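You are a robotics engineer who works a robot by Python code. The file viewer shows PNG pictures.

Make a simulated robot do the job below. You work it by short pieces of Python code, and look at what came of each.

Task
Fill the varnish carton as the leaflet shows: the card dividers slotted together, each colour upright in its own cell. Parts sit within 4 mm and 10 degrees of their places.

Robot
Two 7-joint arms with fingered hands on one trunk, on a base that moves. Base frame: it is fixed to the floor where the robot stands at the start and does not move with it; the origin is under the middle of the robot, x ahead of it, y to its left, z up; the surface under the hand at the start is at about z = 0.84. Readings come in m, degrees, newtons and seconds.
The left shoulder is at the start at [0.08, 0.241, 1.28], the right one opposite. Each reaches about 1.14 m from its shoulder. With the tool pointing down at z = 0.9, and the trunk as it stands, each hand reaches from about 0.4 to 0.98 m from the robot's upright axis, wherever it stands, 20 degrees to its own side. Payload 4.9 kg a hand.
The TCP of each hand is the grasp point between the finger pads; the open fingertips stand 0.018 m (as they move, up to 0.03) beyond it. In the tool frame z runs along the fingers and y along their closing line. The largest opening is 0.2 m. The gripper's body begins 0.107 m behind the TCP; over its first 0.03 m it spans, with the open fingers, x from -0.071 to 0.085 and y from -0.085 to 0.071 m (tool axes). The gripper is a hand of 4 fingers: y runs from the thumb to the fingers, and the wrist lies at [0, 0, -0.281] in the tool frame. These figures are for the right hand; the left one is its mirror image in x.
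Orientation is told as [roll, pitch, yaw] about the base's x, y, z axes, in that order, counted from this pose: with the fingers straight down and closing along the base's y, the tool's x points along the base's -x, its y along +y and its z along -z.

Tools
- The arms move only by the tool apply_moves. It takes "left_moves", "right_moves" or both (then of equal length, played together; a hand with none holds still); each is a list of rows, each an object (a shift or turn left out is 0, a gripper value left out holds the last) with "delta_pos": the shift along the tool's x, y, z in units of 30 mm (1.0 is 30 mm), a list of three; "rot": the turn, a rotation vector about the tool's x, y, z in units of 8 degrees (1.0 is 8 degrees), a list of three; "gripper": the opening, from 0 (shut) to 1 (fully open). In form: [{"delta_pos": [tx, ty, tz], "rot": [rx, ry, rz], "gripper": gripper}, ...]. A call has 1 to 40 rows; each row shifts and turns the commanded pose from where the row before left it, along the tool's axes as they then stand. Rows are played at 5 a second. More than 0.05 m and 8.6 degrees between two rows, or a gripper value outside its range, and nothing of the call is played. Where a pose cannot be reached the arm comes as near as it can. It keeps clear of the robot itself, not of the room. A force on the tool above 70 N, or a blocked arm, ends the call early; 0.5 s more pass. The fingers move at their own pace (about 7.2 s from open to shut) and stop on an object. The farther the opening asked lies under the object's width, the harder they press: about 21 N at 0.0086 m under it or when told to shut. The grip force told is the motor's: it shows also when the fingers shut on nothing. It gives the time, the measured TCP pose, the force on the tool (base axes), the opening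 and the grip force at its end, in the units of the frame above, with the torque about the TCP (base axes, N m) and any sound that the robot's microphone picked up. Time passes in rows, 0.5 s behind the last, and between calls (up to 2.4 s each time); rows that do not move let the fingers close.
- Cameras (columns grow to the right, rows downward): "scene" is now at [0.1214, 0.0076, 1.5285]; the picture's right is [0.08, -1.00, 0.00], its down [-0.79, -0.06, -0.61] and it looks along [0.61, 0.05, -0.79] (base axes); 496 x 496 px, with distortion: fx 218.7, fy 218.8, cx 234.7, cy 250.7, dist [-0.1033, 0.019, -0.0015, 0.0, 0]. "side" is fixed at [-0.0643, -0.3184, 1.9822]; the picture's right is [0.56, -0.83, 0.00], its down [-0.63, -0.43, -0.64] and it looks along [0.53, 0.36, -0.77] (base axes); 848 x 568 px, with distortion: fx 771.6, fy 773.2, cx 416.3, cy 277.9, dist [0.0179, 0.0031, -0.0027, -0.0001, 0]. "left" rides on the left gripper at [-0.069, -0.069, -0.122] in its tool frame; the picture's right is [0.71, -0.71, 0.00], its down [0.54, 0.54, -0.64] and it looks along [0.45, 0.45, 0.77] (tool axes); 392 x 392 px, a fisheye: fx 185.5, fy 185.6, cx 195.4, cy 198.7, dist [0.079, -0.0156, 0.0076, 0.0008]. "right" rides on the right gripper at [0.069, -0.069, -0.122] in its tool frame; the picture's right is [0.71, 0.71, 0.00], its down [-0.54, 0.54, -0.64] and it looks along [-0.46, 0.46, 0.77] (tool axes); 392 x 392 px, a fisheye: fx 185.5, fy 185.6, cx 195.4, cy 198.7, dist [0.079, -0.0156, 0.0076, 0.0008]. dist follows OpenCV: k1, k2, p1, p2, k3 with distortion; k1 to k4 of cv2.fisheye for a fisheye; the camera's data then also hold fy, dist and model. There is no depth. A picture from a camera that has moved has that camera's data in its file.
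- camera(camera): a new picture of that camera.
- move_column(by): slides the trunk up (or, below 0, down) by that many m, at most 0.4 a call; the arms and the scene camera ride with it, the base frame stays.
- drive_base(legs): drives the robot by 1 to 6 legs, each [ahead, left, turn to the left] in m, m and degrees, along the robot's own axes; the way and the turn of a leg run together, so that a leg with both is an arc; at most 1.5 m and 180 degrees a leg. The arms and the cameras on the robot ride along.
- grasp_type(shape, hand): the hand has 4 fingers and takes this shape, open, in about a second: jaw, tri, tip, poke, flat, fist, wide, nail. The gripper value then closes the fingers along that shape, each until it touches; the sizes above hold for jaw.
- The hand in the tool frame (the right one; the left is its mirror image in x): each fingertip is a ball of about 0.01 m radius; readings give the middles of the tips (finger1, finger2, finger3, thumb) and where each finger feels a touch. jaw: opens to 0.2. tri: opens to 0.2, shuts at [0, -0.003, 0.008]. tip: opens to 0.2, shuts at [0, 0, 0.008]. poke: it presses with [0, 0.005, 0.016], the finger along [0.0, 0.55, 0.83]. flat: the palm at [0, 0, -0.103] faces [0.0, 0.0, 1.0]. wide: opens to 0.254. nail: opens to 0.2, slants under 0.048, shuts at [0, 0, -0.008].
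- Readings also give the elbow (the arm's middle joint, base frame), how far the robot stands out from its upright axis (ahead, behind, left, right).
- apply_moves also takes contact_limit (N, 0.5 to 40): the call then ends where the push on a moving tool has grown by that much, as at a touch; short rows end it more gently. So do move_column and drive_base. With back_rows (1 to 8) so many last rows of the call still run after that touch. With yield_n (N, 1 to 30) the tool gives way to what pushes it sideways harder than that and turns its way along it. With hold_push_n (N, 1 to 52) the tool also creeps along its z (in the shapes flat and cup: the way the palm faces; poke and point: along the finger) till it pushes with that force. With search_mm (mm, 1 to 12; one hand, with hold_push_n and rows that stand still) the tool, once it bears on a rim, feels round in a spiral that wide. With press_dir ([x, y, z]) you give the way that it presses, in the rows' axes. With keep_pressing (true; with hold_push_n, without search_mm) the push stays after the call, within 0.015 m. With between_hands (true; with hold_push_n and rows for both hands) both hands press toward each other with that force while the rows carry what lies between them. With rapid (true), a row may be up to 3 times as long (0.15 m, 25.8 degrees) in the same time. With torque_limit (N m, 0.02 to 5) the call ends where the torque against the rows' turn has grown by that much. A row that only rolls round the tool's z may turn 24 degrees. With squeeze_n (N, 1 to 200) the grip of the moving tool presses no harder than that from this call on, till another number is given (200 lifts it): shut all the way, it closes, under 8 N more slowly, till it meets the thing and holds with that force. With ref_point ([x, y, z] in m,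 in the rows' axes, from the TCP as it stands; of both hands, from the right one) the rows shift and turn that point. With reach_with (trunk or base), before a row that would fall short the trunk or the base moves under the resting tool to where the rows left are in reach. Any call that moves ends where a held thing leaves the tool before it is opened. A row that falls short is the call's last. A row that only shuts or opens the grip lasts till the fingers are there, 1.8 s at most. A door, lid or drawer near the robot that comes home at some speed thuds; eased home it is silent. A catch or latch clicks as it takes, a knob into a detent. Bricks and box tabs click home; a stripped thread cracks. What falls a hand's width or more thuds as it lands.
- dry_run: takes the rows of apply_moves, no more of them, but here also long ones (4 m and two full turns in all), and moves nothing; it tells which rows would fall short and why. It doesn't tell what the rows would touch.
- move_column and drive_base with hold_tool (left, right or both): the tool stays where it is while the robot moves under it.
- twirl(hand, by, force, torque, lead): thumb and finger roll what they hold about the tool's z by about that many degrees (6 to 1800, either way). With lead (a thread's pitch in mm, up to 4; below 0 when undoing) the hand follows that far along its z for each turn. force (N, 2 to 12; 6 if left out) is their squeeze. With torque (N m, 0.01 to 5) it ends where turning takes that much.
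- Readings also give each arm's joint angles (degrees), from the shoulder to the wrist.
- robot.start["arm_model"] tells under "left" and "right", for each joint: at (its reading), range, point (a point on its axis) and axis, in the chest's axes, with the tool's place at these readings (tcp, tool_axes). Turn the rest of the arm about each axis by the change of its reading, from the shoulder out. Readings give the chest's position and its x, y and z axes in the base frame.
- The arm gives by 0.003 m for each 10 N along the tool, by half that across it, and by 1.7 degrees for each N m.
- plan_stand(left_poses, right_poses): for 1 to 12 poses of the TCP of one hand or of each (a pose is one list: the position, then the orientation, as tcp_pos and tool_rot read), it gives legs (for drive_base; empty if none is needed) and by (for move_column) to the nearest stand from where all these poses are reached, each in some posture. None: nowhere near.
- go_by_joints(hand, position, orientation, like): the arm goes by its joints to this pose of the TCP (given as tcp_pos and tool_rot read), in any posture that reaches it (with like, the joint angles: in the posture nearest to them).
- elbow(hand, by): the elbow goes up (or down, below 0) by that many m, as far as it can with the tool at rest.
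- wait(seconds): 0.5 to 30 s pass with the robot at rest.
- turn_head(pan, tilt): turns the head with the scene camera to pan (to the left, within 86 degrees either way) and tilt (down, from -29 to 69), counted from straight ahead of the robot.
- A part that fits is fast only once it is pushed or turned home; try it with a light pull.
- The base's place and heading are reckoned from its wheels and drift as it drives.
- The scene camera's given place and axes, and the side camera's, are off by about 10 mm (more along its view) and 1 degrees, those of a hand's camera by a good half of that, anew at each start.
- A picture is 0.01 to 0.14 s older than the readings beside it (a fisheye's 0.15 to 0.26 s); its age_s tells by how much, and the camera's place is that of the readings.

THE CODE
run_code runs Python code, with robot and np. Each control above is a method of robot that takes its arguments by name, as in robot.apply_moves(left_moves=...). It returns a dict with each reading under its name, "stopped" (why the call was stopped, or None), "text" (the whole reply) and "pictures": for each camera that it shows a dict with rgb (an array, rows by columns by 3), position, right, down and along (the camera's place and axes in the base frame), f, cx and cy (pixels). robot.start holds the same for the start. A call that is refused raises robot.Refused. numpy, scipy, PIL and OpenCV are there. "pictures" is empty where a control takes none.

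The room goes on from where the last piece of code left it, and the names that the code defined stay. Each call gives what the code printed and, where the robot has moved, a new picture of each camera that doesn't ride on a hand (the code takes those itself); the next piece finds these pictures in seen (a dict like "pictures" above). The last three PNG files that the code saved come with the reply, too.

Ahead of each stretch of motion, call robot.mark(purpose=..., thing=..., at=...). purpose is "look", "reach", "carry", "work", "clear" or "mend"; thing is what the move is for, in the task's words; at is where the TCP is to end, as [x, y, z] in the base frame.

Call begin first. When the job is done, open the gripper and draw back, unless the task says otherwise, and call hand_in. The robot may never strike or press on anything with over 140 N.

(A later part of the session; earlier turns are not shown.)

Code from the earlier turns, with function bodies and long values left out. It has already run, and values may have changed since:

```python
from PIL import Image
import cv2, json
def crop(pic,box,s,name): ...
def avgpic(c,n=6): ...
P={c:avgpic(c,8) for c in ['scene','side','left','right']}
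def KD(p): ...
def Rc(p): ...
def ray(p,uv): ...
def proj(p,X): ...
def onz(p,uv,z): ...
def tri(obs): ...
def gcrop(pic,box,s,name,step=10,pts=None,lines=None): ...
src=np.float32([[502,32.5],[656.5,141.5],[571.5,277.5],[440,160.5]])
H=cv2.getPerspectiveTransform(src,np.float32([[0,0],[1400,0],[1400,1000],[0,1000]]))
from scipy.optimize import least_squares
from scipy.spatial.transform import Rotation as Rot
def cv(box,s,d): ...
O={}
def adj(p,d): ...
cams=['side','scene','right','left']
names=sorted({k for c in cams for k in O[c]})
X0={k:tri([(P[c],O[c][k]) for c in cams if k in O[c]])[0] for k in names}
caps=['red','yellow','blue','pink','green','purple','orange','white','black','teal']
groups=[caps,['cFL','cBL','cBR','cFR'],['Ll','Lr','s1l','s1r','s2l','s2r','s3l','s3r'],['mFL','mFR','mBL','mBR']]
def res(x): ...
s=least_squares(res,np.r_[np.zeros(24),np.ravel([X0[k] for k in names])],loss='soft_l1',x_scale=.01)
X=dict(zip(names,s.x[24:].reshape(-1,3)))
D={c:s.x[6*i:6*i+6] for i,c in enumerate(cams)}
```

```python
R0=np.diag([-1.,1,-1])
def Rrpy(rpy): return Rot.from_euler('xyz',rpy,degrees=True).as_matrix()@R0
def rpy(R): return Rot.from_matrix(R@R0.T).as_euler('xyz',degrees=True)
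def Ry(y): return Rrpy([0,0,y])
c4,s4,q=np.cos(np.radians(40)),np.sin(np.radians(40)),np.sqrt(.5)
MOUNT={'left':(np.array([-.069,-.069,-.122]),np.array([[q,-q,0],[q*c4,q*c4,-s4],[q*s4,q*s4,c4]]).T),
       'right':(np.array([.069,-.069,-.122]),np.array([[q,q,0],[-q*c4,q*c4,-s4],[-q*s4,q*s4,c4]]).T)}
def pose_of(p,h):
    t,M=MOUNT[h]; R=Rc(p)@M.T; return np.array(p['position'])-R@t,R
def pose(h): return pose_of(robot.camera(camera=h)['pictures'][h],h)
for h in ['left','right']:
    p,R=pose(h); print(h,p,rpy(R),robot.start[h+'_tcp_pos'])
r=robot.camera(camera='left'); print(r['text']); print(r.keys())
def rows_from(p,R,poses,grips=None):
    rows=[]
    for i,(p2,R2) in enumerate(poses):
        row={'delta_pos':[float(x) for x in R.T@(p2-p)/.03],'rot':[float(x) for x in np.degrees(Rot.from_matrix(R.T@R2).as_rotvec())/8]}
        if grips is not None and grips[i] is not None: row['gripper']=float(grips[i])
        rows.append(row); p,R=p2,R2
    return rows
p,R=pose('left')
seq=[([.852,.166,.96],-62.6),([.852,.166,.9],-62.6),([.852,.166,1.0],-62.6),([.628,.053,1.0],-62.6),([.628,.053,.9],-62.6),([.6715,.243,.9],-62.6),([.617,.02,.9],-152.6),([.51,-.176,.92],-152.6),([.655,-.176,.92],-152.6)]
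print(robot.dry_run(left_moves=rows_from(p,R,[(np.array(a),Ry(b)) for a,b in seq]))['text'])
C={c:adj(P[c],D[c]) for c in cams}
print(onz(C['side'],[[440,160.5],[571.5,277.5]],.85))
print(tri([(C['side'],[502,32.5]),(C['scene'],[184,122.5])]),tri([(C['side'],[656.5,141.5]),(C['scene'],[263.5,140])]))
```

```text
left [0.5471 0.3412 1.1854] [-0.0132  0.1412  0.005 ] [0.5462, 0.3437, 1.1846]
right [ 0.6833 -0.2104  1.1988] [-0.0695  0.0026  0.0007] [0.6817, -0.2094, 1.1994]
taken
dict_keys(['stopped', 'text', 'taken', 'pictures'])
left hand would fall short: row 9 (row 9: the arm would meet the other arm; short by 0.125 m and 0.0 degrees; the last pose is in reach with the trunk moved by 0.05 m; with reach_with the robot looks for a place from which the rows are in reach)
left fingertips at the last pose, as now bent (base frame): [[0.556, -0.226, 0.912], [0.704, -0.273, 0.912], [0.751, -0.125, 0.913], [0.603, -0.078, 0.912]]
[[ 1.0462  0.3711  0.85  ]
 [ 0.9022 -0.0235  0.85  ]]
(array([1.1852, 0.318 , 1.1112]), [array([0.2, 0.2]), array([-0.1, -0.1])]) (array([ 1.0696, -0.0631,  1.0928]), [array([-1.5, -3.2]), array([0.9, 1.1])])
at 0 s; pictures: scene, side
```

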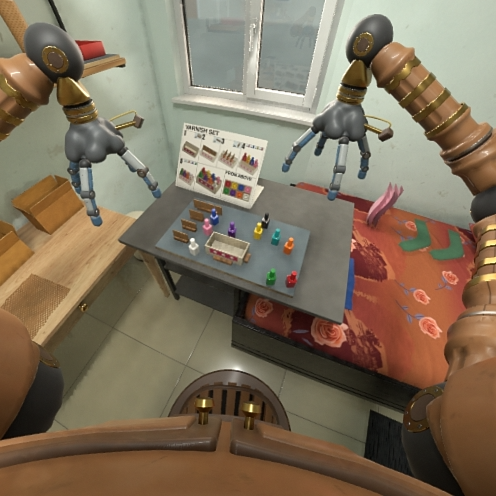

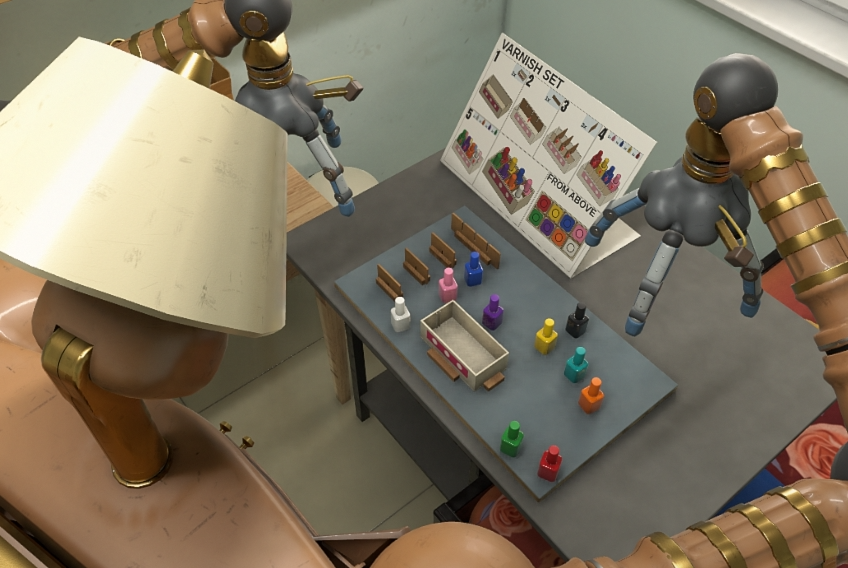

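```python
from scipy.spatial.transform import Slerp
LOG=[]; VIEWS=[]
CMD={h:pose(h) for h in ['left','right']}
def path(p0,Ra,pts,Rb,v=.035,w=7.,n=None,blend=.03,rot_win=(0,1)):
    """polyline with rounded corners, eased; returns list of poses"""
    W=[np.array(p0,float)]+[np.array(x,float) for x in pts]
    dense=[W[0]]
    for i in range(1,len(W)-1):
        a,b,c=W[i-1],W[i],W[i+1]; la,lc=np.linalg.norm(b-a),np.linalg.norm(c-b)
        r=min(blend,la*(.5 if i>1 else 1),lc*(.5 if i<len(W)-2 else 1))
        A=b+(a-b)/la*r; B=b+(c-b)/lc*r
        for t in np.linspace(0,1,12): dense.append((1-t)**2*A+2*t*(1-t)*b+t*t*B)
    dense.append(W[-1]); dense=np.array(dense)
    s=np.r_[0,np.cumsum(np.linalg.norm(np.diff(dense,axis=0),axis=1)+1e-12)]
    ang=np.degrees(Rot.from_matrix(Ra.T@Rb).magnitude())
    if n is None: n=max(2,int(np.ceil(1.5*s[-1]/v)))
    sl=Slerp([0,1],Rot.from_matrix([Ra,Rb]))
    while True:
        t=np.arange(1,n+1)/n; e=t*t*(3-2*t)
        f=np.clip((e-rot_win[0])/(rot_win[1]-rot_win[0]),0,1)
        if np.max(np.diff(np.r_[0,f]))*ang<=w+1.4 or n>=40: break
        n+=1
    return [(np.array([np.interp(x*s[-1],s,dense[:,k]) for k in range(3)]),sl(y).as_matrix()) for x,y in zip(e,f)]
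def report(h,r):
    p,R=pose(h)
    print('t',r['clock'],'stop',r['stopped'],'| cam-pose',p,rpy(R).round(2),'| read',r[h+'_tcp_pos'],r[h+'_tool_rot'],'| cmd',CMD[h][0],rpy(CMD[h][1]).round(2))
    print('   F',r[h+'_ft_force'],'M',r[h+'_moment'],'open',r[h+'_opening'],'grip',r[h+'_finger_force'],{k:v for k,v in r.items() if 'touch' in k or 'sound' in k or 'mean' in k})
    LOG.append((h,p,R,{k:v for k,v in r.items() if k!='pictures'}))
def play(h,poses,grip=None,**kw):
    g=grip if isinstance(grip,(list,np.ndarray)) else [grip]*len(poses)
    r=robot.apply_moves(**{h+'_moves':rows_from(*CMD[h],poses,g)},**kw)
    CMD[h]=poses[-1] if not r['stopped'] else pose(h)
    report(h,r); return r
def go(h,pts,Rb=None,grip=None,v=.035,n=None,blend=.03,rot_win=(0,1),**kw):
    p,R=CMD[h]; Rb=R if Rb is None else (Ry(Rb) if np.isscalar(Rb) else Rb)
    return play(h,path(p,R,pts,Rb,v=v,n=n,blend=blend,rot_win=rot_win),grip,**kw)
def snap(h,n=6):
    p=avgpic(h,n); p['cam']=h; VIEWS.append(p); print('view',len(VIEWS)-1,h); return p
def show(p,name,s=3): Image.fromarray(p['rgb']).resize((p['rgb'].shape[1]*s,p['rgb'].shape[0]*s),Image.BICUBIC).save(name)
for c in cams: P[c]['cam']=c; VIEWS.append(P[c])
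robot.mark(purpose='reach',thing='long card divider',at=[.852,.166,.893])
r=go('left',[[.71,.215,1.08]],-40,grip=.22,n=12)
print(r['text']); print(r['pictures'].keys())
v=snap('left'); gcrop(v,(0,0,392,392),3,'a.png',step=20)
```

```text
t 3.5 stop None | cam-pose [0.709  0.215  1.0807] [  0.3    0.05 -40.25] | read [0.7086, 0.2161, 1.0802] [0.3, 0.1, -40.2] | cmd [0.71  0.215 1.08 ] [  0.   0. -40.]
   F [0.4, 0.0, 0.4] M [0.04, 0.01, 0.01] open 0.0425 grip 0.0 {}
clock: 3.5
left_tcp_pos: [0.7086, 0.2161, 1.0802]
left_tool_rot: [0.3, 0.1, -40.2]
left_ft_force: [0.4, 0.0, 0.4]
left_moment: [0.04, 0.01, 0.01]
left_opening: 0.0425
left_finger_force: 0.0
left_shape: jaw
left_fingertips: [[-0.0303, 0.0006, 0.0084], [-0.0005, 0.0315, 0.008], [0.0316, 0.0003, 0.0078], [-0.0004, -0.0306, 0.0081]]
left_joint angles: [44.3, 93.6, -82.7, 98.1, 94.2, -96.7, 104.1]
left_elbow: [0.4272, 0.5202, 1.3138]
right_tcp_pos: [0.6804, -0.2101, 1.1988]
right_tool_rot: [-0.1, 0.1, 0.1]
right_ft_force: [0.5, 0.8, -0.8]
right_moment: [-0.01, -0.03, 0.02]
right_opening: 0.1998
right_finger_force: 0.0
right_shape: jaw
right_fingertips: [[0.1088, 0.0006, 0.0085], [-0.0002, 0.1094, 0.0088], [-0.1086, 0.0007, 0.0077], [0.0004, -0.1098, 0.0076]]
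right_joint angles: [40.8, 90.7, -64.2, 97.8, 94.3, -115.4, -31.9]
right_elbow: [0.4426, -0.5026, 1.3007]
left joints allow a turn about the tool's z of: [270.0, -70.0]
trunk travel left (down, up): [-0.298, 0.542]
robot x, y, heading: [-0.0019, -0.0035, -0.0]
stands out: [0.801, 0.3, 0.603, 0.594]
chest position: [0.0062, 0.0001, 1.2793]
chest axes: [[1.0, 0.0, -0.0052], [0.0, 1.0, -0.0001], [0.0052, 0.0001, 1.0]]
head pan, tilt: [4.5, 51.8]
dict_keys([])
view 4 left
at 4 s; pictures: scene, side, a.png
```

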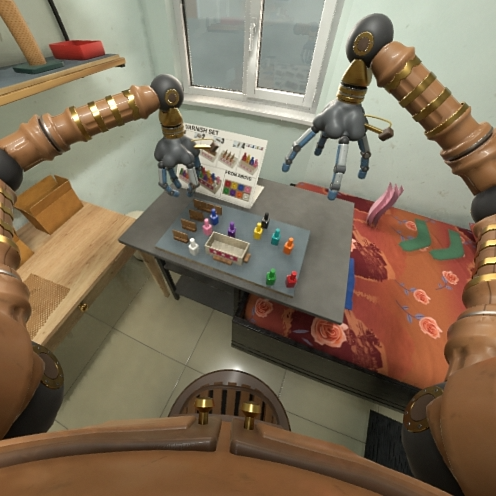

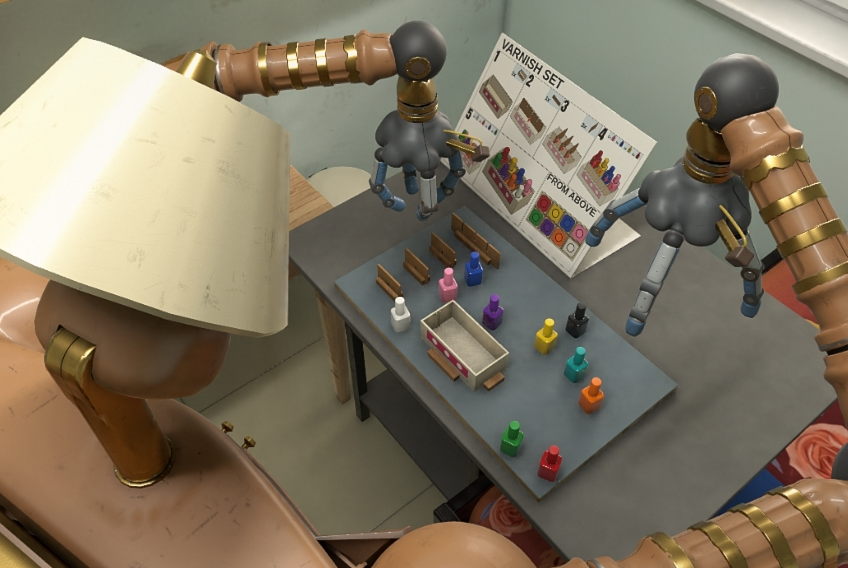

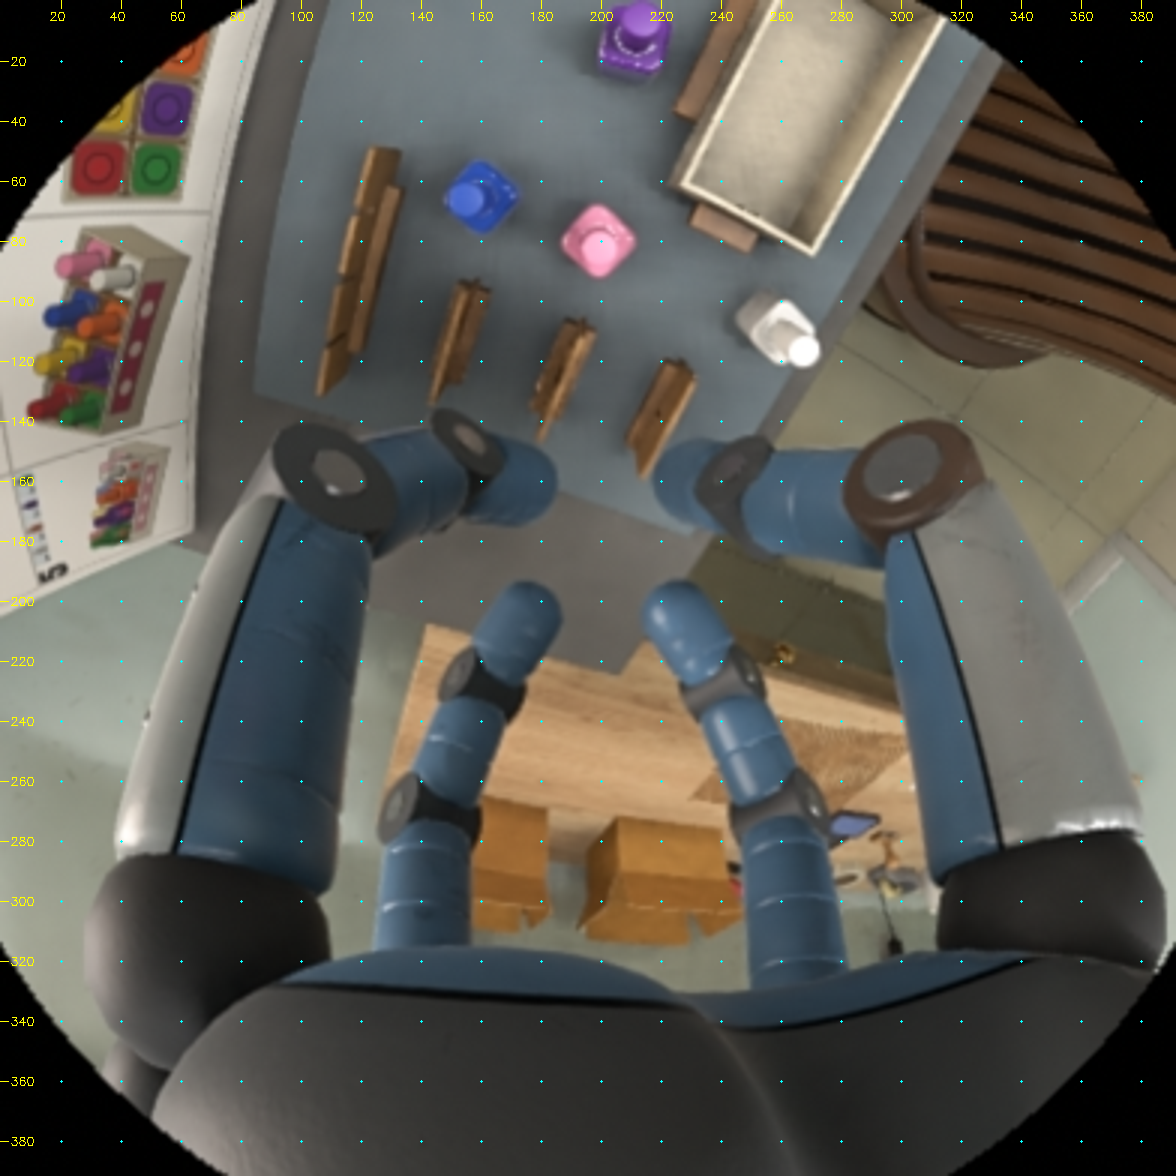

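```python
print(pose('right')[0], rpy(pose('right')[1]))
r=go('left',[[.845,.168,.99],[.852,.166,.945]],-62.5,grip=.22,n=9)
v=snap('left'); gcrop(v,(0,0,392,392),3,'a.png',step=20)
print(pose('right')[0], rpy(pose('right')[1]),r['right_tcp_pos'],r['left_fingertips'])
gcrop(VIEWS[4],(90,0,330,170),6,'b.png')
```

```text
[ 0.682  -0.2122  1.1988] [-0.0243  0.2452 -0.0387]
t 5.7 stop None | cam-pose [0.8507 0.1657 0.9465] [  0.11  -0.19 -62.38] | read [0.8503, 0.1663, 0.9458] [0.0, -0.2, -62.4] | cmd [0.852 0.166 0.945] [  0.    0.  -62.5]
   F [0.5, 1.0, 0.1] M [0.0, -0.02, 0.02] open 0.0429 grip 0.2 {}
view 5 left
[ 0.6819 -0.2126  1.1987] [-0.0054  0.2267 -0.0318] [0.6803, -0.2105, 1.1988] [[-0.0303, 0.0006, 0.0084], [-0.0005, 0.0315, 0.008], [0.0316, 0.0003, 0.0078], [-0.0004, -0.0306, 0.0081]]
at 6 s; pictures: scene, side, a.png, b.png
```

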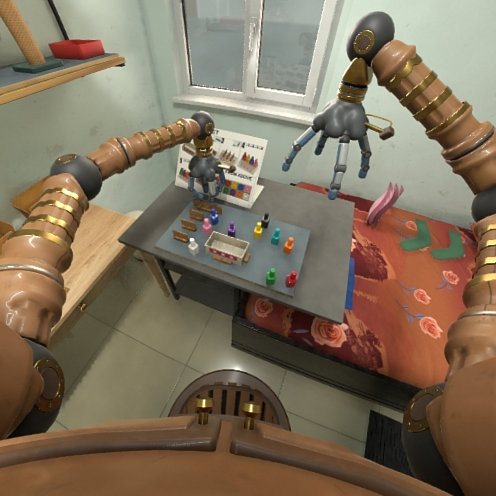

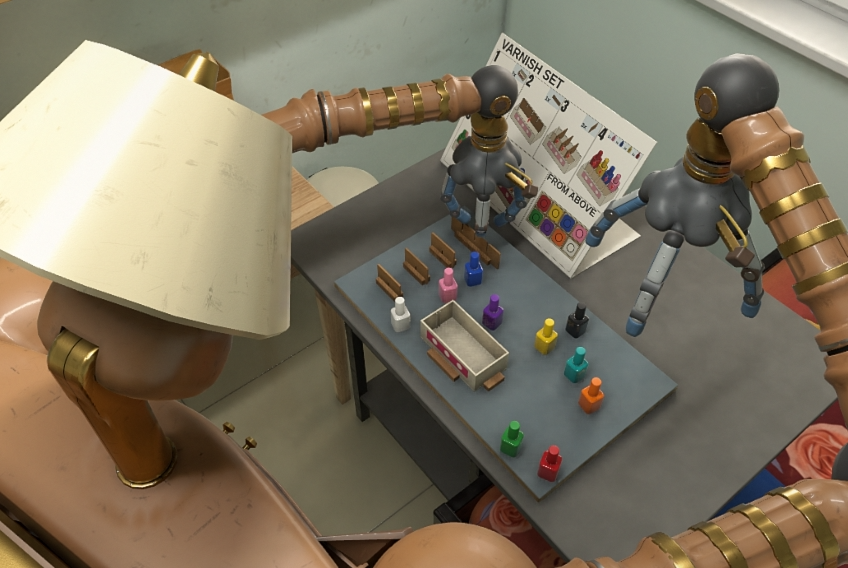

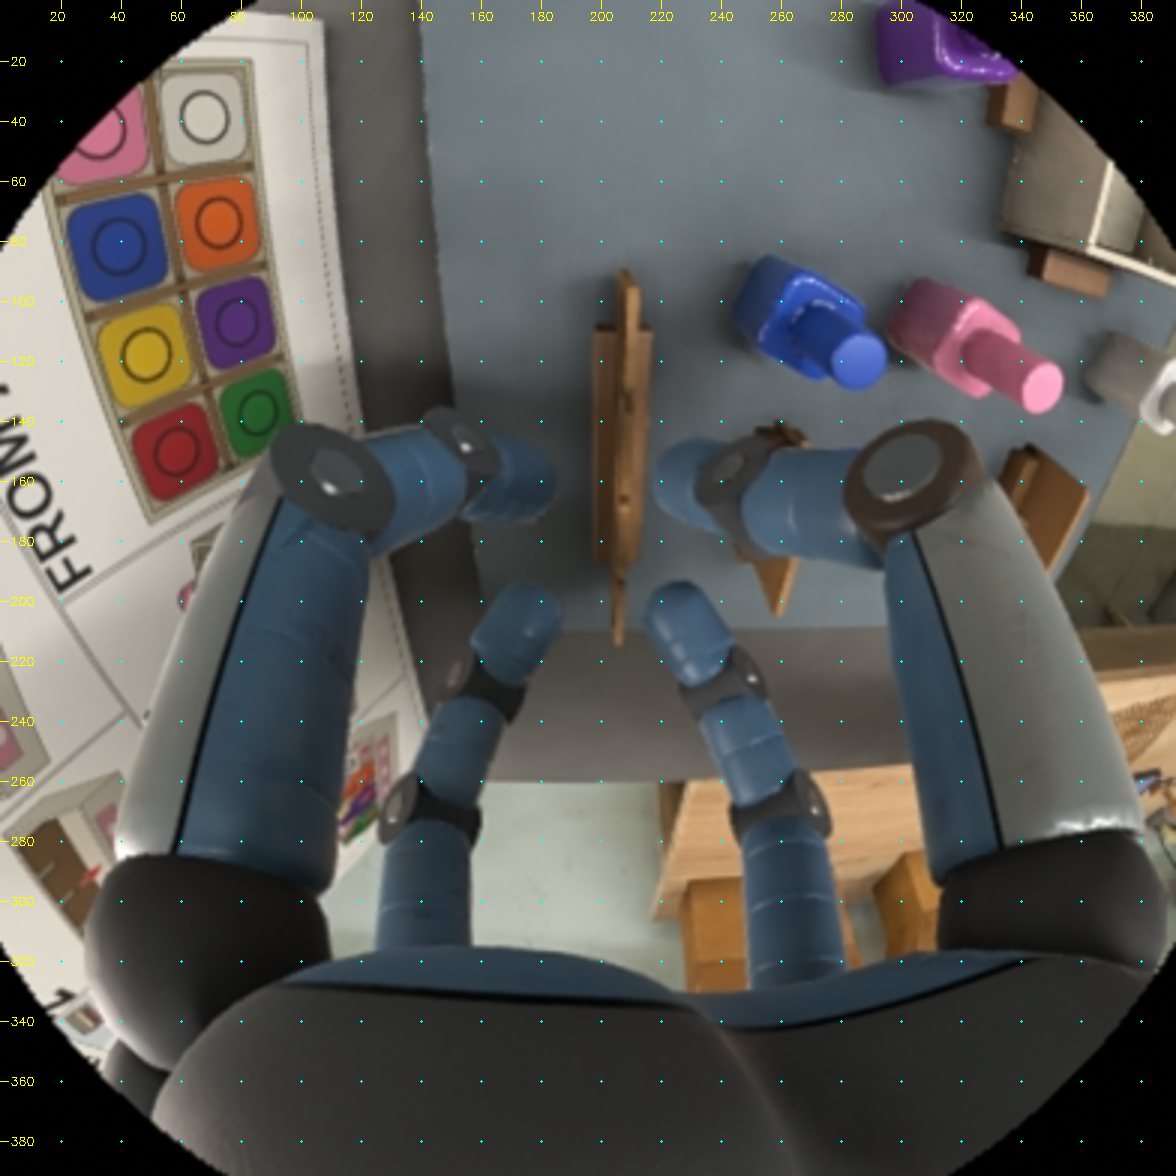

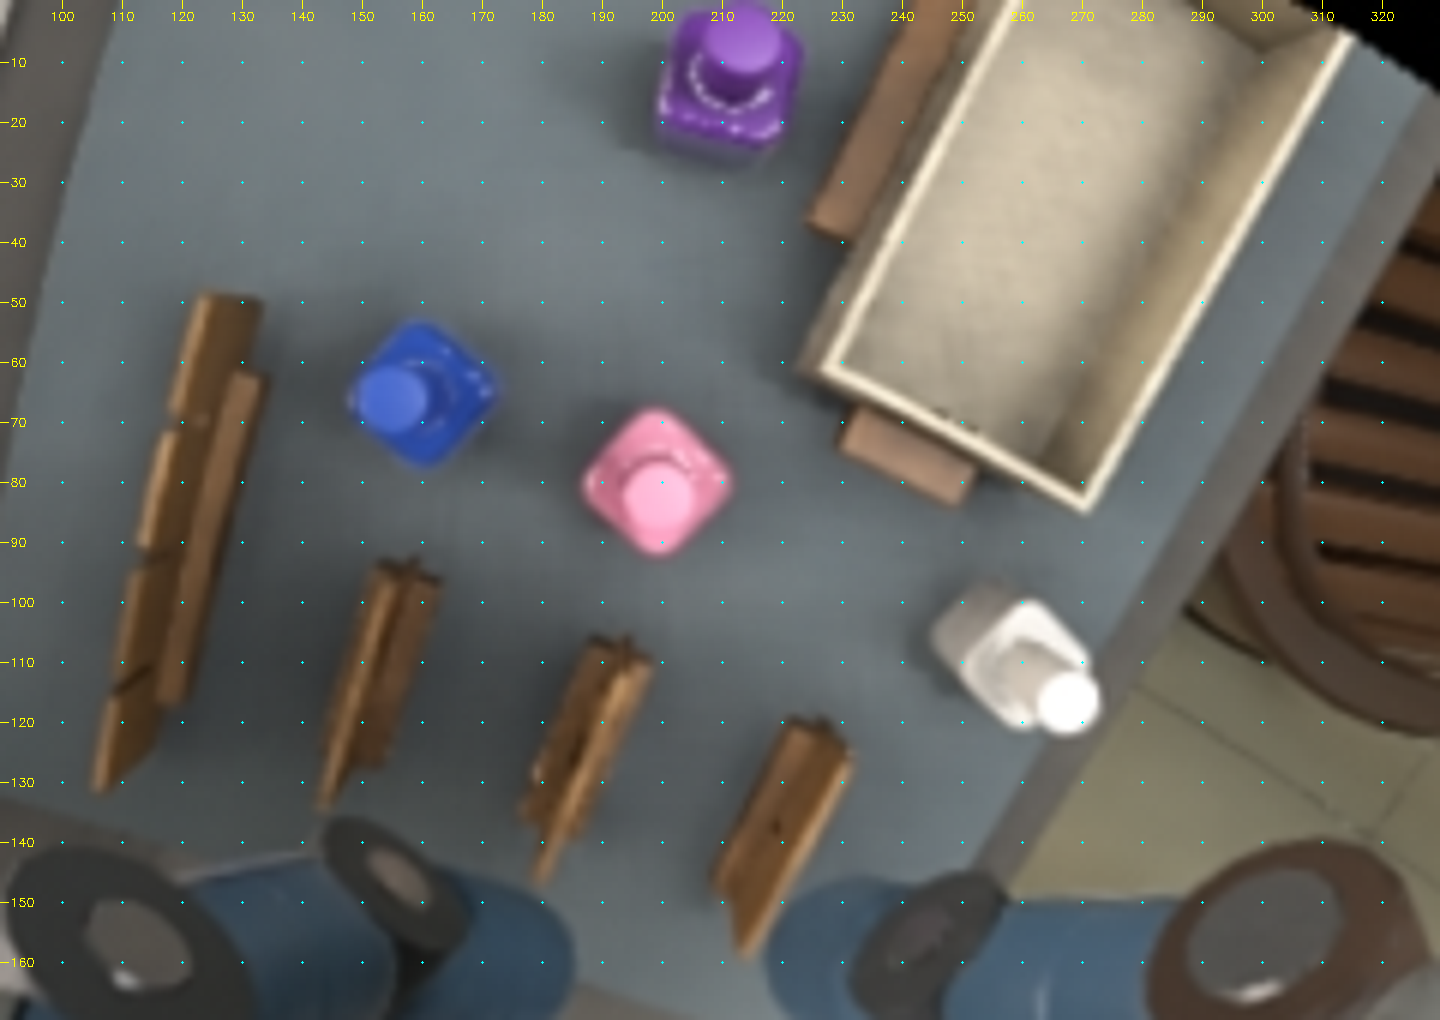

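```python
gcrop(VIEWS[5],(140,80,280,235),8,'a.png')
gcrop(VIEWS[5],(235,50,392,220),7,'b.png')
gcrop(VIEWS[4],(70,110,260,235),7,'c.png')
```

```text
at 6 s; pictures: a.png, b.png, c.png
```

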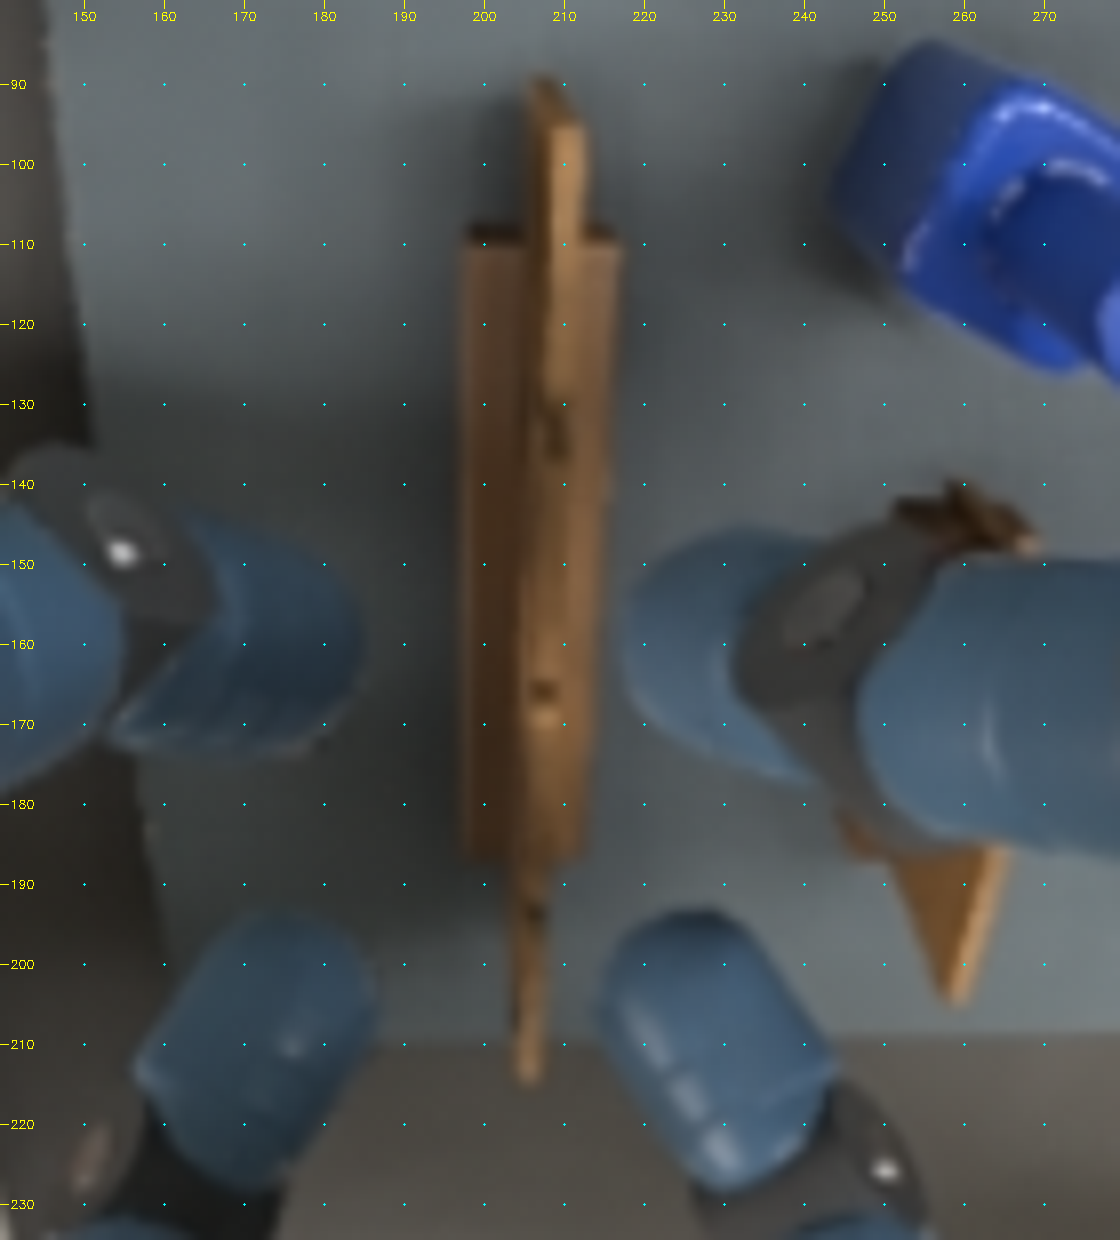

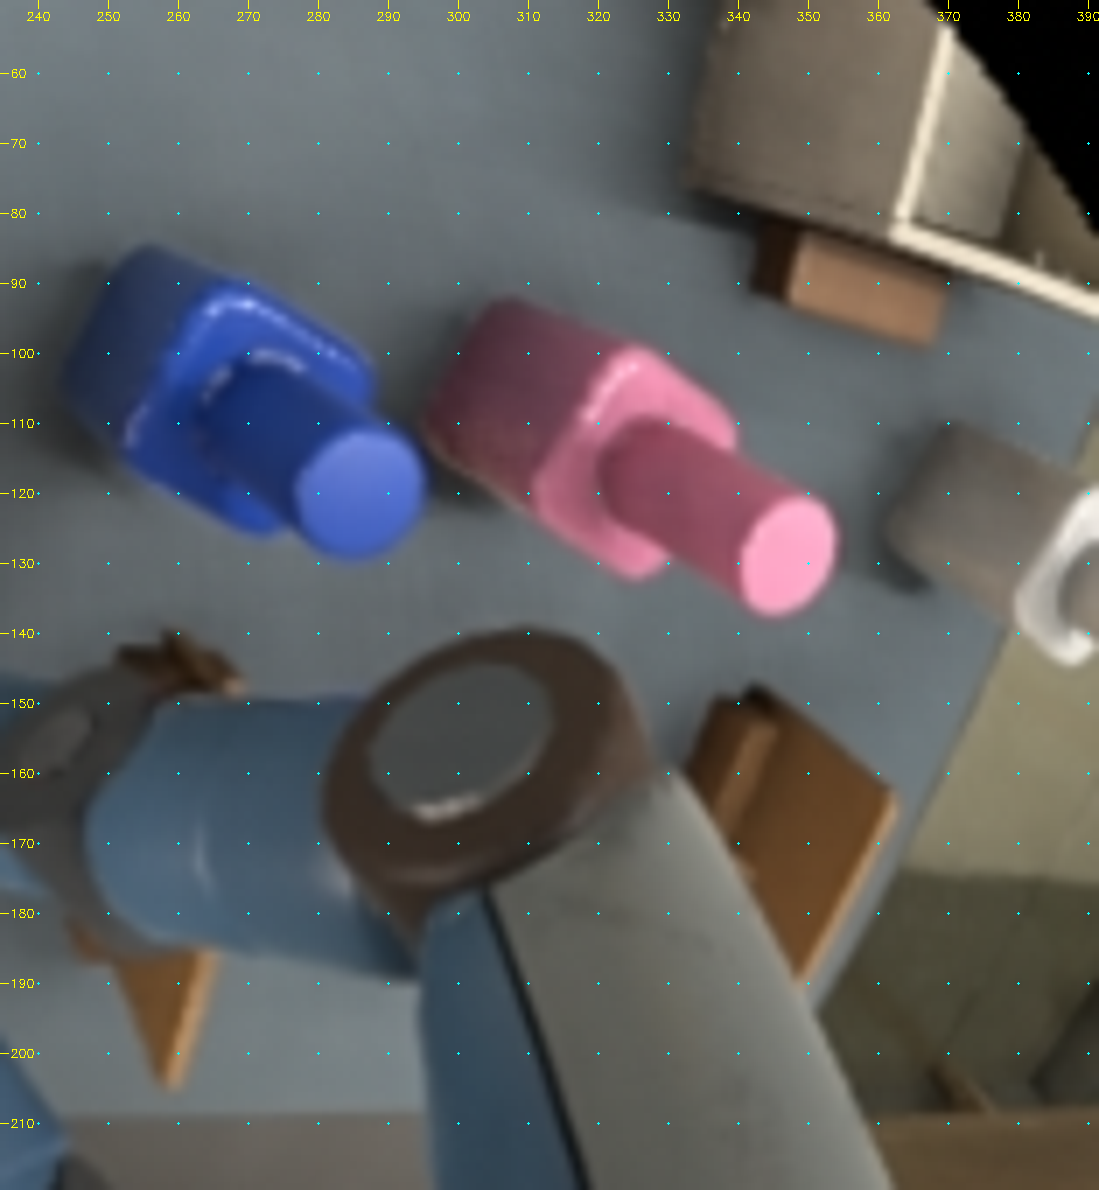

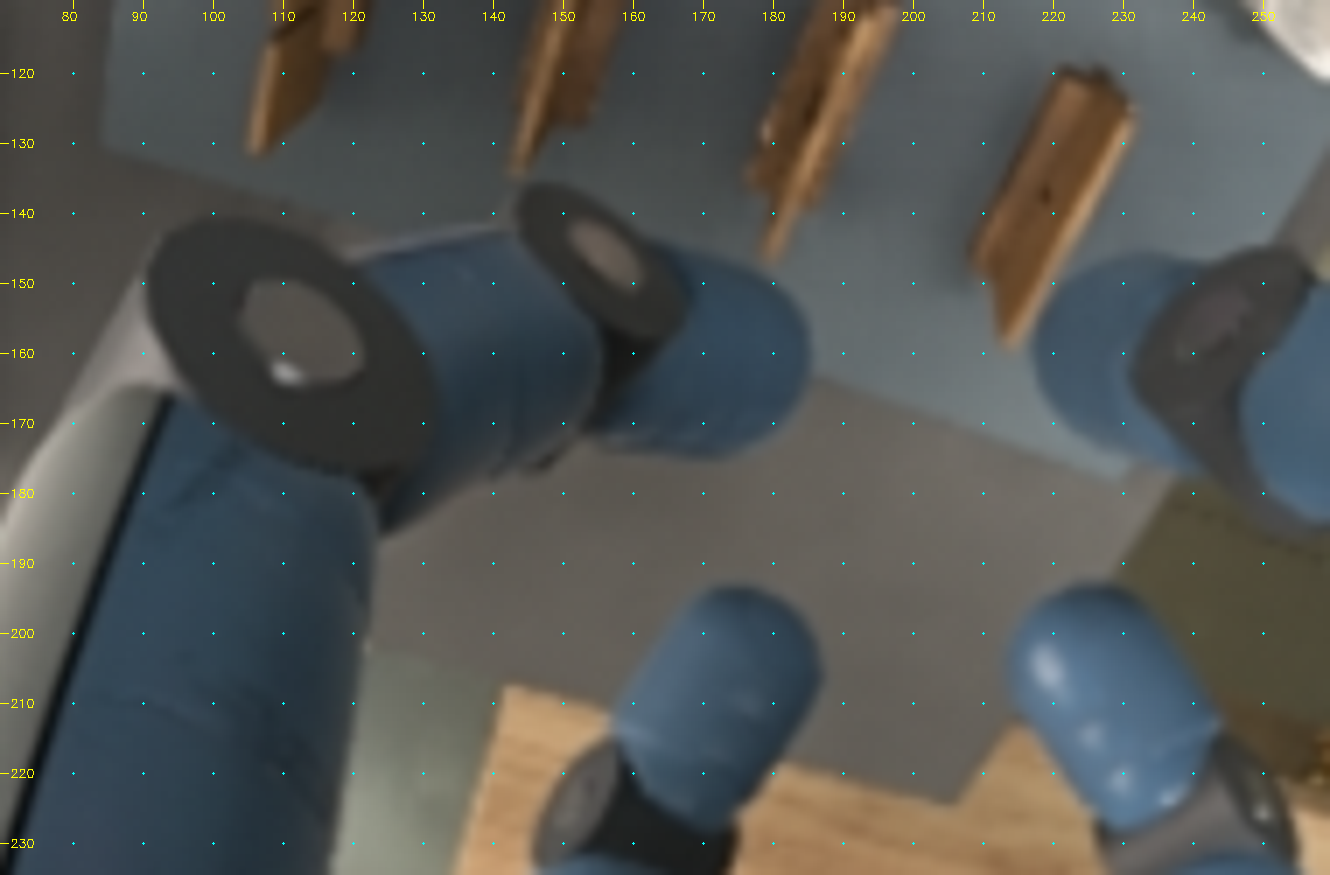

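```python
OBS={i:dict(O[c]) for i,c in enumerate(cams)}
OBS[4]={**cv((90,0),6,dict(purple=(742,38),blue=(392,399),pink=(658,498),white=(1068,702),cBL=(829,366),cFL=(1085,505),Lr=(206,296),Ll=(100,792),s3l=(323,809),s2l=(540,883),s1l=(744,956),s1r=(848,760),s2r=(627,670))),**cv((70,110),7,dict(mBL=(101,147),mFL=(1122,479)))}
OBS[5]={**cv((140,80),8,dict(Lr=(568,124),Ll=(528,1083),s3l=(957,1003),s3r=(1028,538))),**cv((235,50),7,dict(blue=(360,494),pink=(788,556),cBL=(900,231),s2r=(893,797)))}
def toolcam(h,d=None):
    t,M=MOUNT[h]; p=dict(P[h]); p['position']=t; p['right'],p['down'],p['along']=M.T
    return adj(p,D[h] if d is None else d)
TOOLOBS={'left':[([-.0155,-.0155,.008],[201.4,160.3],[.5,1.5]),([.0155,.0155,.008],[200.3,204.6],[.5,1.5])],'right':[]}
DV={}
def vcam(i,Dm=None,dv=None):
    v=VIEWS[i]; h=v['cam']; Dm=D if Dm is None else Dm
    qq=adj(v,Dm[h])
    dv=DV.get(i) if dv is None else dv
    if h in MOUNT and dv is not None:
        p,R=pose_of(v,h); w=p-R[:,2]*.1; Q=Rot.from_rotvec(dv[3:]).as_matrix()
        R2=Q@Rc(qq); qq['position']=w+Q@(qq['position']-w)+dv[:3]; qq['right'],qq['down'],qq['along']=R2.T
    return qq
def BA(verbose=True):
    global X,D,DV,names
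    names=sorted({k for i in OBS for k in OBS[i]}); hv=[i for i in OBS if VIEWS[i]['cam'] in MOUNT]
    for k in names:
        if k not in X: X[k]=tri([(vcam(i),OBS[i][k]) for i in OBS if k in OBS[i]])[0]
    n1=24+6*len(hv)
    def un(x): return {c:x[6*i:6*i+6] for i,c in enumerate(cams)},{i:x[24+6*j:30+6*j] for j,i in enumerate(hv)},dict(zip(names,x[n1:].reshape(-1,3)))
    def res(x):
        Dm,dv,Xx=un(x); r=[]
        for i in OBS:
            ks=list(OBS[i]); r+=list(((proj(vcam(i,Dm,dv.get(i)),[Xx[k] for k in ks])-np.array([OBS[i][k] for k in ks]))/.3).ravel())
        for j,c in enumerate(cams):
            s=1 if j<2 else .55; r+=list(Dm[c][:3]/(np.array([.007,.007,.012])*s))+list(Dm[c][3:]/(np.radians(.7)*s))
        for i in hv: r+=list(dv[i][:3]/.0006)+list(dv[i][3:]/np.radians(.1))
        for h in TOOLOBS:
            for a,b,sg in TOOLOBS[h]: r+=list((proj(toolcam(h,Dm[h]),a)[0]-b)/sg)
        for g in groups:
            z=np.array([Xx[k][2] for k in g]); r+=list((z-z.mean())/.0002)
        return np.array(r)
    s=least_squares(res,np.r_[np.ravel([D[c] for c in cams]),np.ravel([DV.get(i,np.zeros(6)) for i in hv]),np.ravel([X[k] for k in names])],loss='soft_l1',f_scale=1.5,x_scale=.001,max_nfev=25)
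    D,DV,X=un(s.x); sd=np.sqrt(np.diag(np.linalg.inv(s.jac.T@s.jac))); sD,_,sX=un(sd)
    print('cost',s.cost,len(s.fun)-len(s.x))
    for c in cams: print(c,(D[c][:3]*1000).round(1),np.degrees(D[c][3:]).round(2),'+-',(sD[c][:3]*1000).round(1),np.degrees(sD[c][3:]).round(2))
    for i in hv: print(i,(DV[i][:3]*1000).round(1),np.degrees(DV[i][3:]).round(2))
    for i in OBS:
        for k in OBS[i]:
            e=proj(vcam(i),X[k])[0]-OBS[i][k]
            if np.abs(e).max()>.8: print('  resid',i,k,e.round(1))
    if verbose:
        for k in names: print(k,X[k],(sX[k]*1000).round(1))
    for a,b in [('cFL','cFR'),('cBL','cBR'),('cFL','cBL'),('cFR','cBR'),('Ll','Lr'),('s1l','s1r'),('s2l','s2r'),('s3l','s3r')]:
        v=X[b]-X[a]; print(a,b,round(np.linalg.norm(v),4),round(np.degrees(np.arctan2(v[1],v[0])),1),(X[a]+X[b])/2)
BA()
for a,b,sg in TOOLOBS['left']: print(proj(toolcam('left'),a),b)
tips=lambda d:np.array([[-d,0,.008],[0,d,.008],[d,0,.008],[0,-d,.008]])
def ball(cam,c,r=.01):
    d=c-cam['position']; d/=np.linalg.norm(d); a=np.cross(d,[1,.3,.1]); a/=np.linalg.norm(a); b=np.cross(d,a); t=np.linspace(0,6.2832,30)
    return proj(cam,c+r*(np.outer(np.cos(t),a)+np.outer(np.sin(t),b)))
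gcrop(VIEWS[4],(140,130,260,235),8,'a.png',lines=[ball(toolcam('left'),c) for c in tips(.0313)])
gcrop(VIEWS[3],(50,60,350,280),4,'b.png',lines=[ball(toolcam('left'),c) for c in tips(.11)])
```

```text
cost 289.06090484951164 150
side [-2.9  2.5 -1.2] [ 0.35 -0.24  0.37] +- [4.2 4.2 5. ] [0.16 0.18 0.2 ]
scene [ 7.5  8.2 -6. ] [-0.33  0.53 -0.81] +- [3.7 4.1 3.3] [0.24 0.24 0.2 ]
right [ 8.3 -3.5  1.8] [-0.78  0.74  0.32] +- [2.5 2.2 2.8] [0.19 0.25 0.23]
left [-5.   2.5  9.5] [-0.33  0.18  0.08] +- [0.6 1.1 3.2] [0.19 0.21 0.2 ]
2 [-0.1  0.  -0.1] [ 0.05 -0.   -0.  ]
3 [-0.2  0.  -0.1] [ 0.    0.02 -0.07]
4 [ 0.  -0.  -0.3] [0.04 0.01 0.08]
5 [0.3 0.  0.5] [-0.03 -0.    0.  ]
  resid 0 s3r [5.5 0.9]
  resid 1 s3r [ 2.7 -0.4]
  resid 5 s3r [0.2 1.2]
  resid 5 s2r [-37.2  -3.2]
Ll [0.8657 0.2391 0.901 ] [1.  2.4 3.5]
Lr [0.8245 0.1071 0.9009] [0.9 1.8 3.5]
black [ 0.7736 -0.0827  0.9287] [1.4 1.5 3.4]
blue [0.7735 0.1333 0.9288] [0.7 1.8 3.4]
cBL [0.6767 0.1182 0.9049] [0.7 1.6 3.5]
cBR [ 0.6332 -0.0193  0.9049] [1.1 1.4 3.5]
cFL [0.6082 0.1397 0.905 ] [0.8 1.6 3.5]
cFR [0.5648 0.0026 0.905 ] [1.1 1.4 3.5]
green [ 0.5063 -0.1013  0.9288] [1.4 1.4 3.4]
mBL [0.9399 0.2543 0.8537] [1.7 2.7 3.8]
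mBR [ 0.7705 -0.2787  0.8537] [2.2 1.8 3.8]
mFL [0.6241 0.3514 0.8537] [1.2 2.3 3.8]
mFR [ 0.4559 -0.1797  0.8537] [1.7 1.7 3.8]
orange [ 0.6479 -0.171   0.9288] [1.5 1.5 3.4]
pink [0.7138 0.1518 0.9287] [0.7 1.7 3.4]
purple [0.7062 0.0514 0.9288] [0.8 1.5 3.4]
red [ 0.5024 -0.1711  0.9288] [1.5 1.5 3.4]
s1l [0.6746 0.2823 0.9009] [0.9 2.  3.5]
s1r [0.6546 0.2183 0.9009] [0.8 1.8 3.5]
s2l [0.7367 0.2627 0.9009] [0.8 2.1 3.5]
s2r [0.7161 0.1996 0.9011] [0.9 1.9 3.5]
s3l [0.7985 0.2433 0.9009] [0.8 2.2 3.5]
s3r [0.7823 0.1694 0.9008] [0.8 2.4 3.5]
teal [ 0.6884 -0.1236  0.9287] [1.4 1.4 3.4]
white [0.6093 0.1861 0.9288] [0.8 1.7 3.4]
yellow [ 0.7123 -0.0528  0.9288] [1.2 1.4 3.4]
cFL cFR 0.1438 -107.5 [0.5865 0.0712 0.905 ]
cBL cBR 0.1442 -107.5 [0.655  0.0494 0.9049]
cFL cBL 0.0718 -17.5 [0.6424 0.129  0.9049]
cFR cBR 0.0718 -17.8 [ 0.599  -0.0083  0.9049]
Ll Lr 0.1383 -107.3 [0.8451 0.1731 0.9009]
s1l s1r 0.067 -107.3 [0.6646 0.2503 0.9009]
s2l s2r 0.0664 -108.1 [0.7264 0.2312 0.901 ]
s3l s3r 0.0756 -102.4 [0.7904 0.2064 0.9009]
[[201.3967 160.3726]] [201.4, 160.3]
[[200.3833 203.678 ]] [200.3, 204.6]
at 6 s; pictures: a.png, b.png
```

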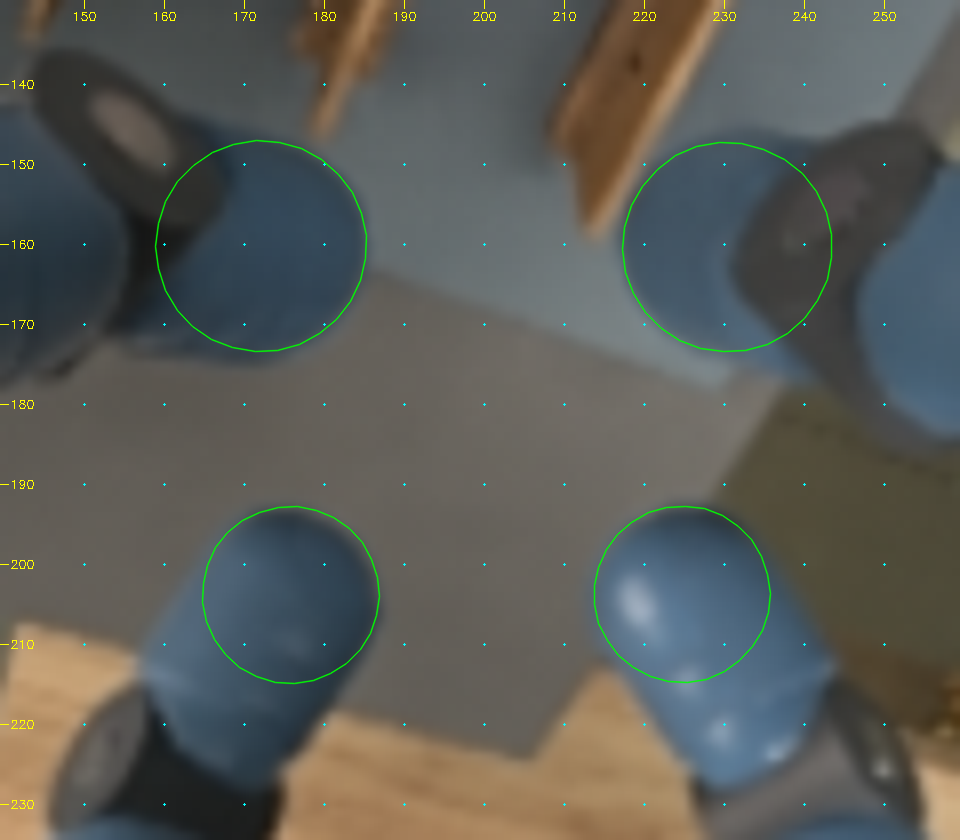

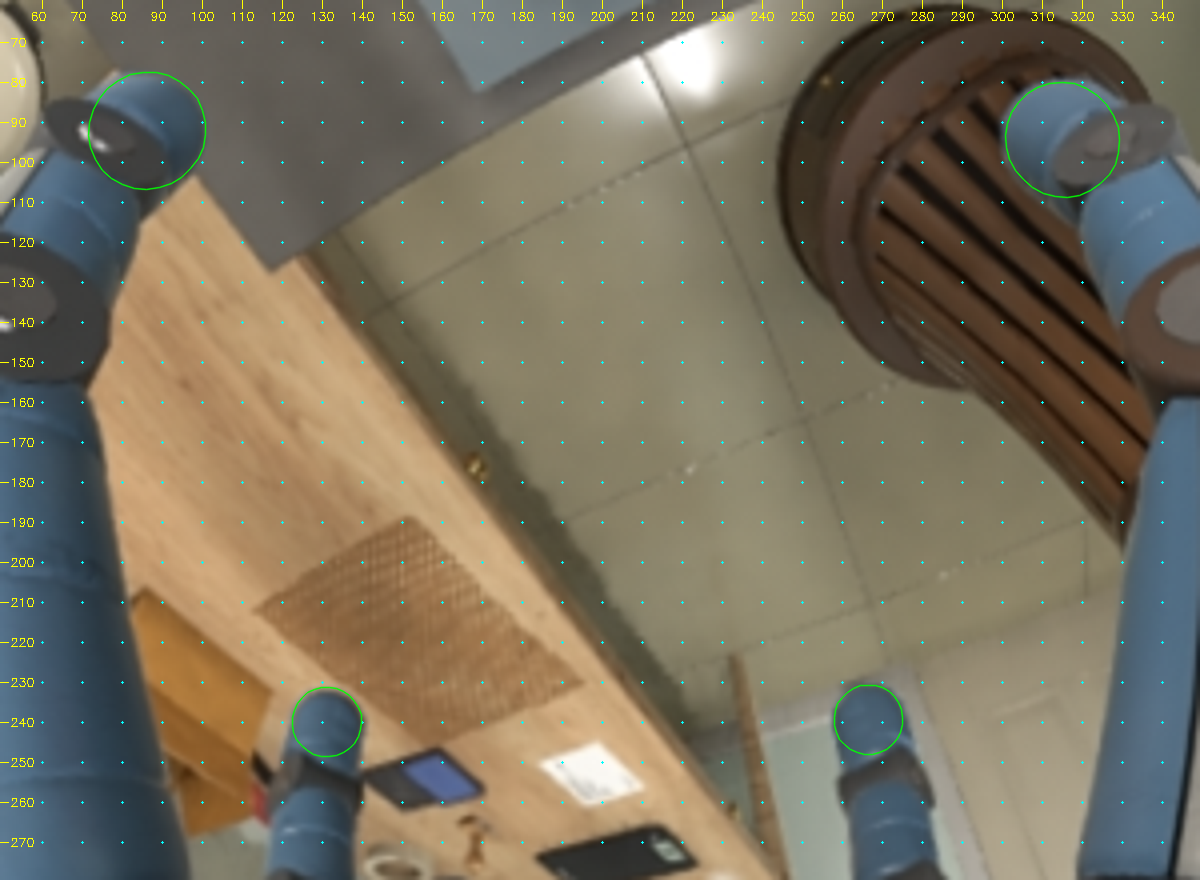

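```python
OBS[5]['s1r']=OBS[5].pop('s2r'); OBS[5].pop('s3r')
a=cv((50,60),4,{0:(145,132),3:(1060,136),1:(327,724),2:(867,716)})
for k in a: TOOLOBS['left'].append((tips(.11)[k],a[k],[.7,.7]))
a=cv((140,130),8,{0:(258,246),3:(730,246),1:(289,596),2:(684,596)})
for k in a: TOOLOBS['left'].append((tips(.0314)[k],a[k],[.7,.7]))
BA()
gcrop(VIEWS[2],(40,60,340,280),4,'b.png',lines=[ball(toolcam('right'),c) for c in tips(.11)])
```

```text
cost 46.58243586533639 164
side [-2.5  0.6  0.5] [ 0.26 -0.27  0.33] +- [4.  3.8 4.9] [0.15 0.16 0.15]
scene [ 7.4  6.5 -5.1] [-0.45  0.53 -0.87] +- [3.6 3.6 3. ] [0.24 0.23 0.16]
right [ 8.6 -2.9  2.6] [-0.71  0.78  0.29] +- [2.4 1.9 1.9] [0.19 0.24 0.2 ]
left [-5.6  2.5  9.6] [-0.33  0.37  0.27] +- [0.5 0.5 0.5] [0.16 0.17 0.11]
2 [-0.1  0.1 -0.1] [0.05 0.   0.  ]
3 [ 0.   0.3 -0.1] [ 0.06 -0.02 -0.03]
4 [ 0.1 -0.1 -0.3] [ 0.04 -0.03  0.09]
5 [ 0.  -0.3  0.5] [-0.03  0.09  0.02]
Ll [0.865  0.2391 0.9006] [0.8 1.  1.2]
Lr [0.8238 0.107  0.9006] [0.7 0.7 1.2]
black [ 0.7731 -0.0823  0.9291] [1.2 1.1 1.1]
blue [0.7729 0.1331 0.9291] [0.6 0.6 1.1]
cBL [0.676  0.1181 0.9055] [0.7 0.7 1.2]
cBR [ 0.6329 -0.0191  0.9055] [1.  1.  1.2]
cFL [0.6077 0.1396 0.9056] [0.8 0.8 1.2]
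cFR [0.5646 0.0027 0.9056] [1.  1.  1.2]
green [ 0.5064 -0.101   0.9291] [1.3 1.3 1.1]
mBL [0.9383 0.2538 0.8542] [1.4 1.3 1.6]
mBR [ 0.7701 -0.278   0.8542] [1.7 1.7 1.6]
mFL [0.6234 0.351  0.8542] [1.  1.3 1.6]
mFR [ 0.4561 -0.1794  0.8542] [1.6 1.6 1.6]
orange [ 0.6478 -0.1704  0.9291] [1.3 1.3 1.1]
pink [0.7131 0.1517 0.9291] [0.6 0.7 1.1]
purple [0.7057 0.0514 0.9291] [0.7 0.7 1.1]
red [ 0.5026 -0.1707  0.9291] [1.4 1.4 1.1]
s1l [0.6741 0.2823 0.9005] [0.7 1.  1.2]
s1r [0.6543 0.2184 0.9004] [0.7 0.8 1.2]
s2l [0.7362 0.2627 0.9005] [0.7 0.9 1.2]
s2r [0.7162 0.1992 0.9005] [0.7 0.8 1.2]
s3l [0.7978 0.2434 0.9006] [0.7 0.9 1.2]
s3r [0.7781 0.1796 0.9005] [0.9 0.9 1.2]
teal [ 0.6882 -0.1232  0.9291] [1.2 1.2 1.1]
white [0.6089 0.186  0.9291] [0.8 0.8 1.1]
yellow [ 0.7119 -0.0524  0.9291] [1.  1.  1.1]
cFL cFR 0.1436 -107.5 [0.5862 0.0712 0.9056]
cBL cBR 0.1438 -107.4 [0.6544 0.0495 0.9055]
cFL cBL 0.0716 -17.5 [0.6418 0.1289 0.9055]
cFR cBR 0.0717 -17.7 [ 0.5987 -0.0082  0.9055]
Ll Lr 0.1383 -107.3 [0.8444 0.173  0.9006]
s1l s1r 0.0669 -107.2 [0.6642 0.2503 0.9005]
s2l s2r 0.0666 -107.4 [0.7262 0.2309 0.9005]
s3l s3r 0.0668 -107.2 [0.7879 0.2115 0.9005]
at 6 s; pictures: b.png
```

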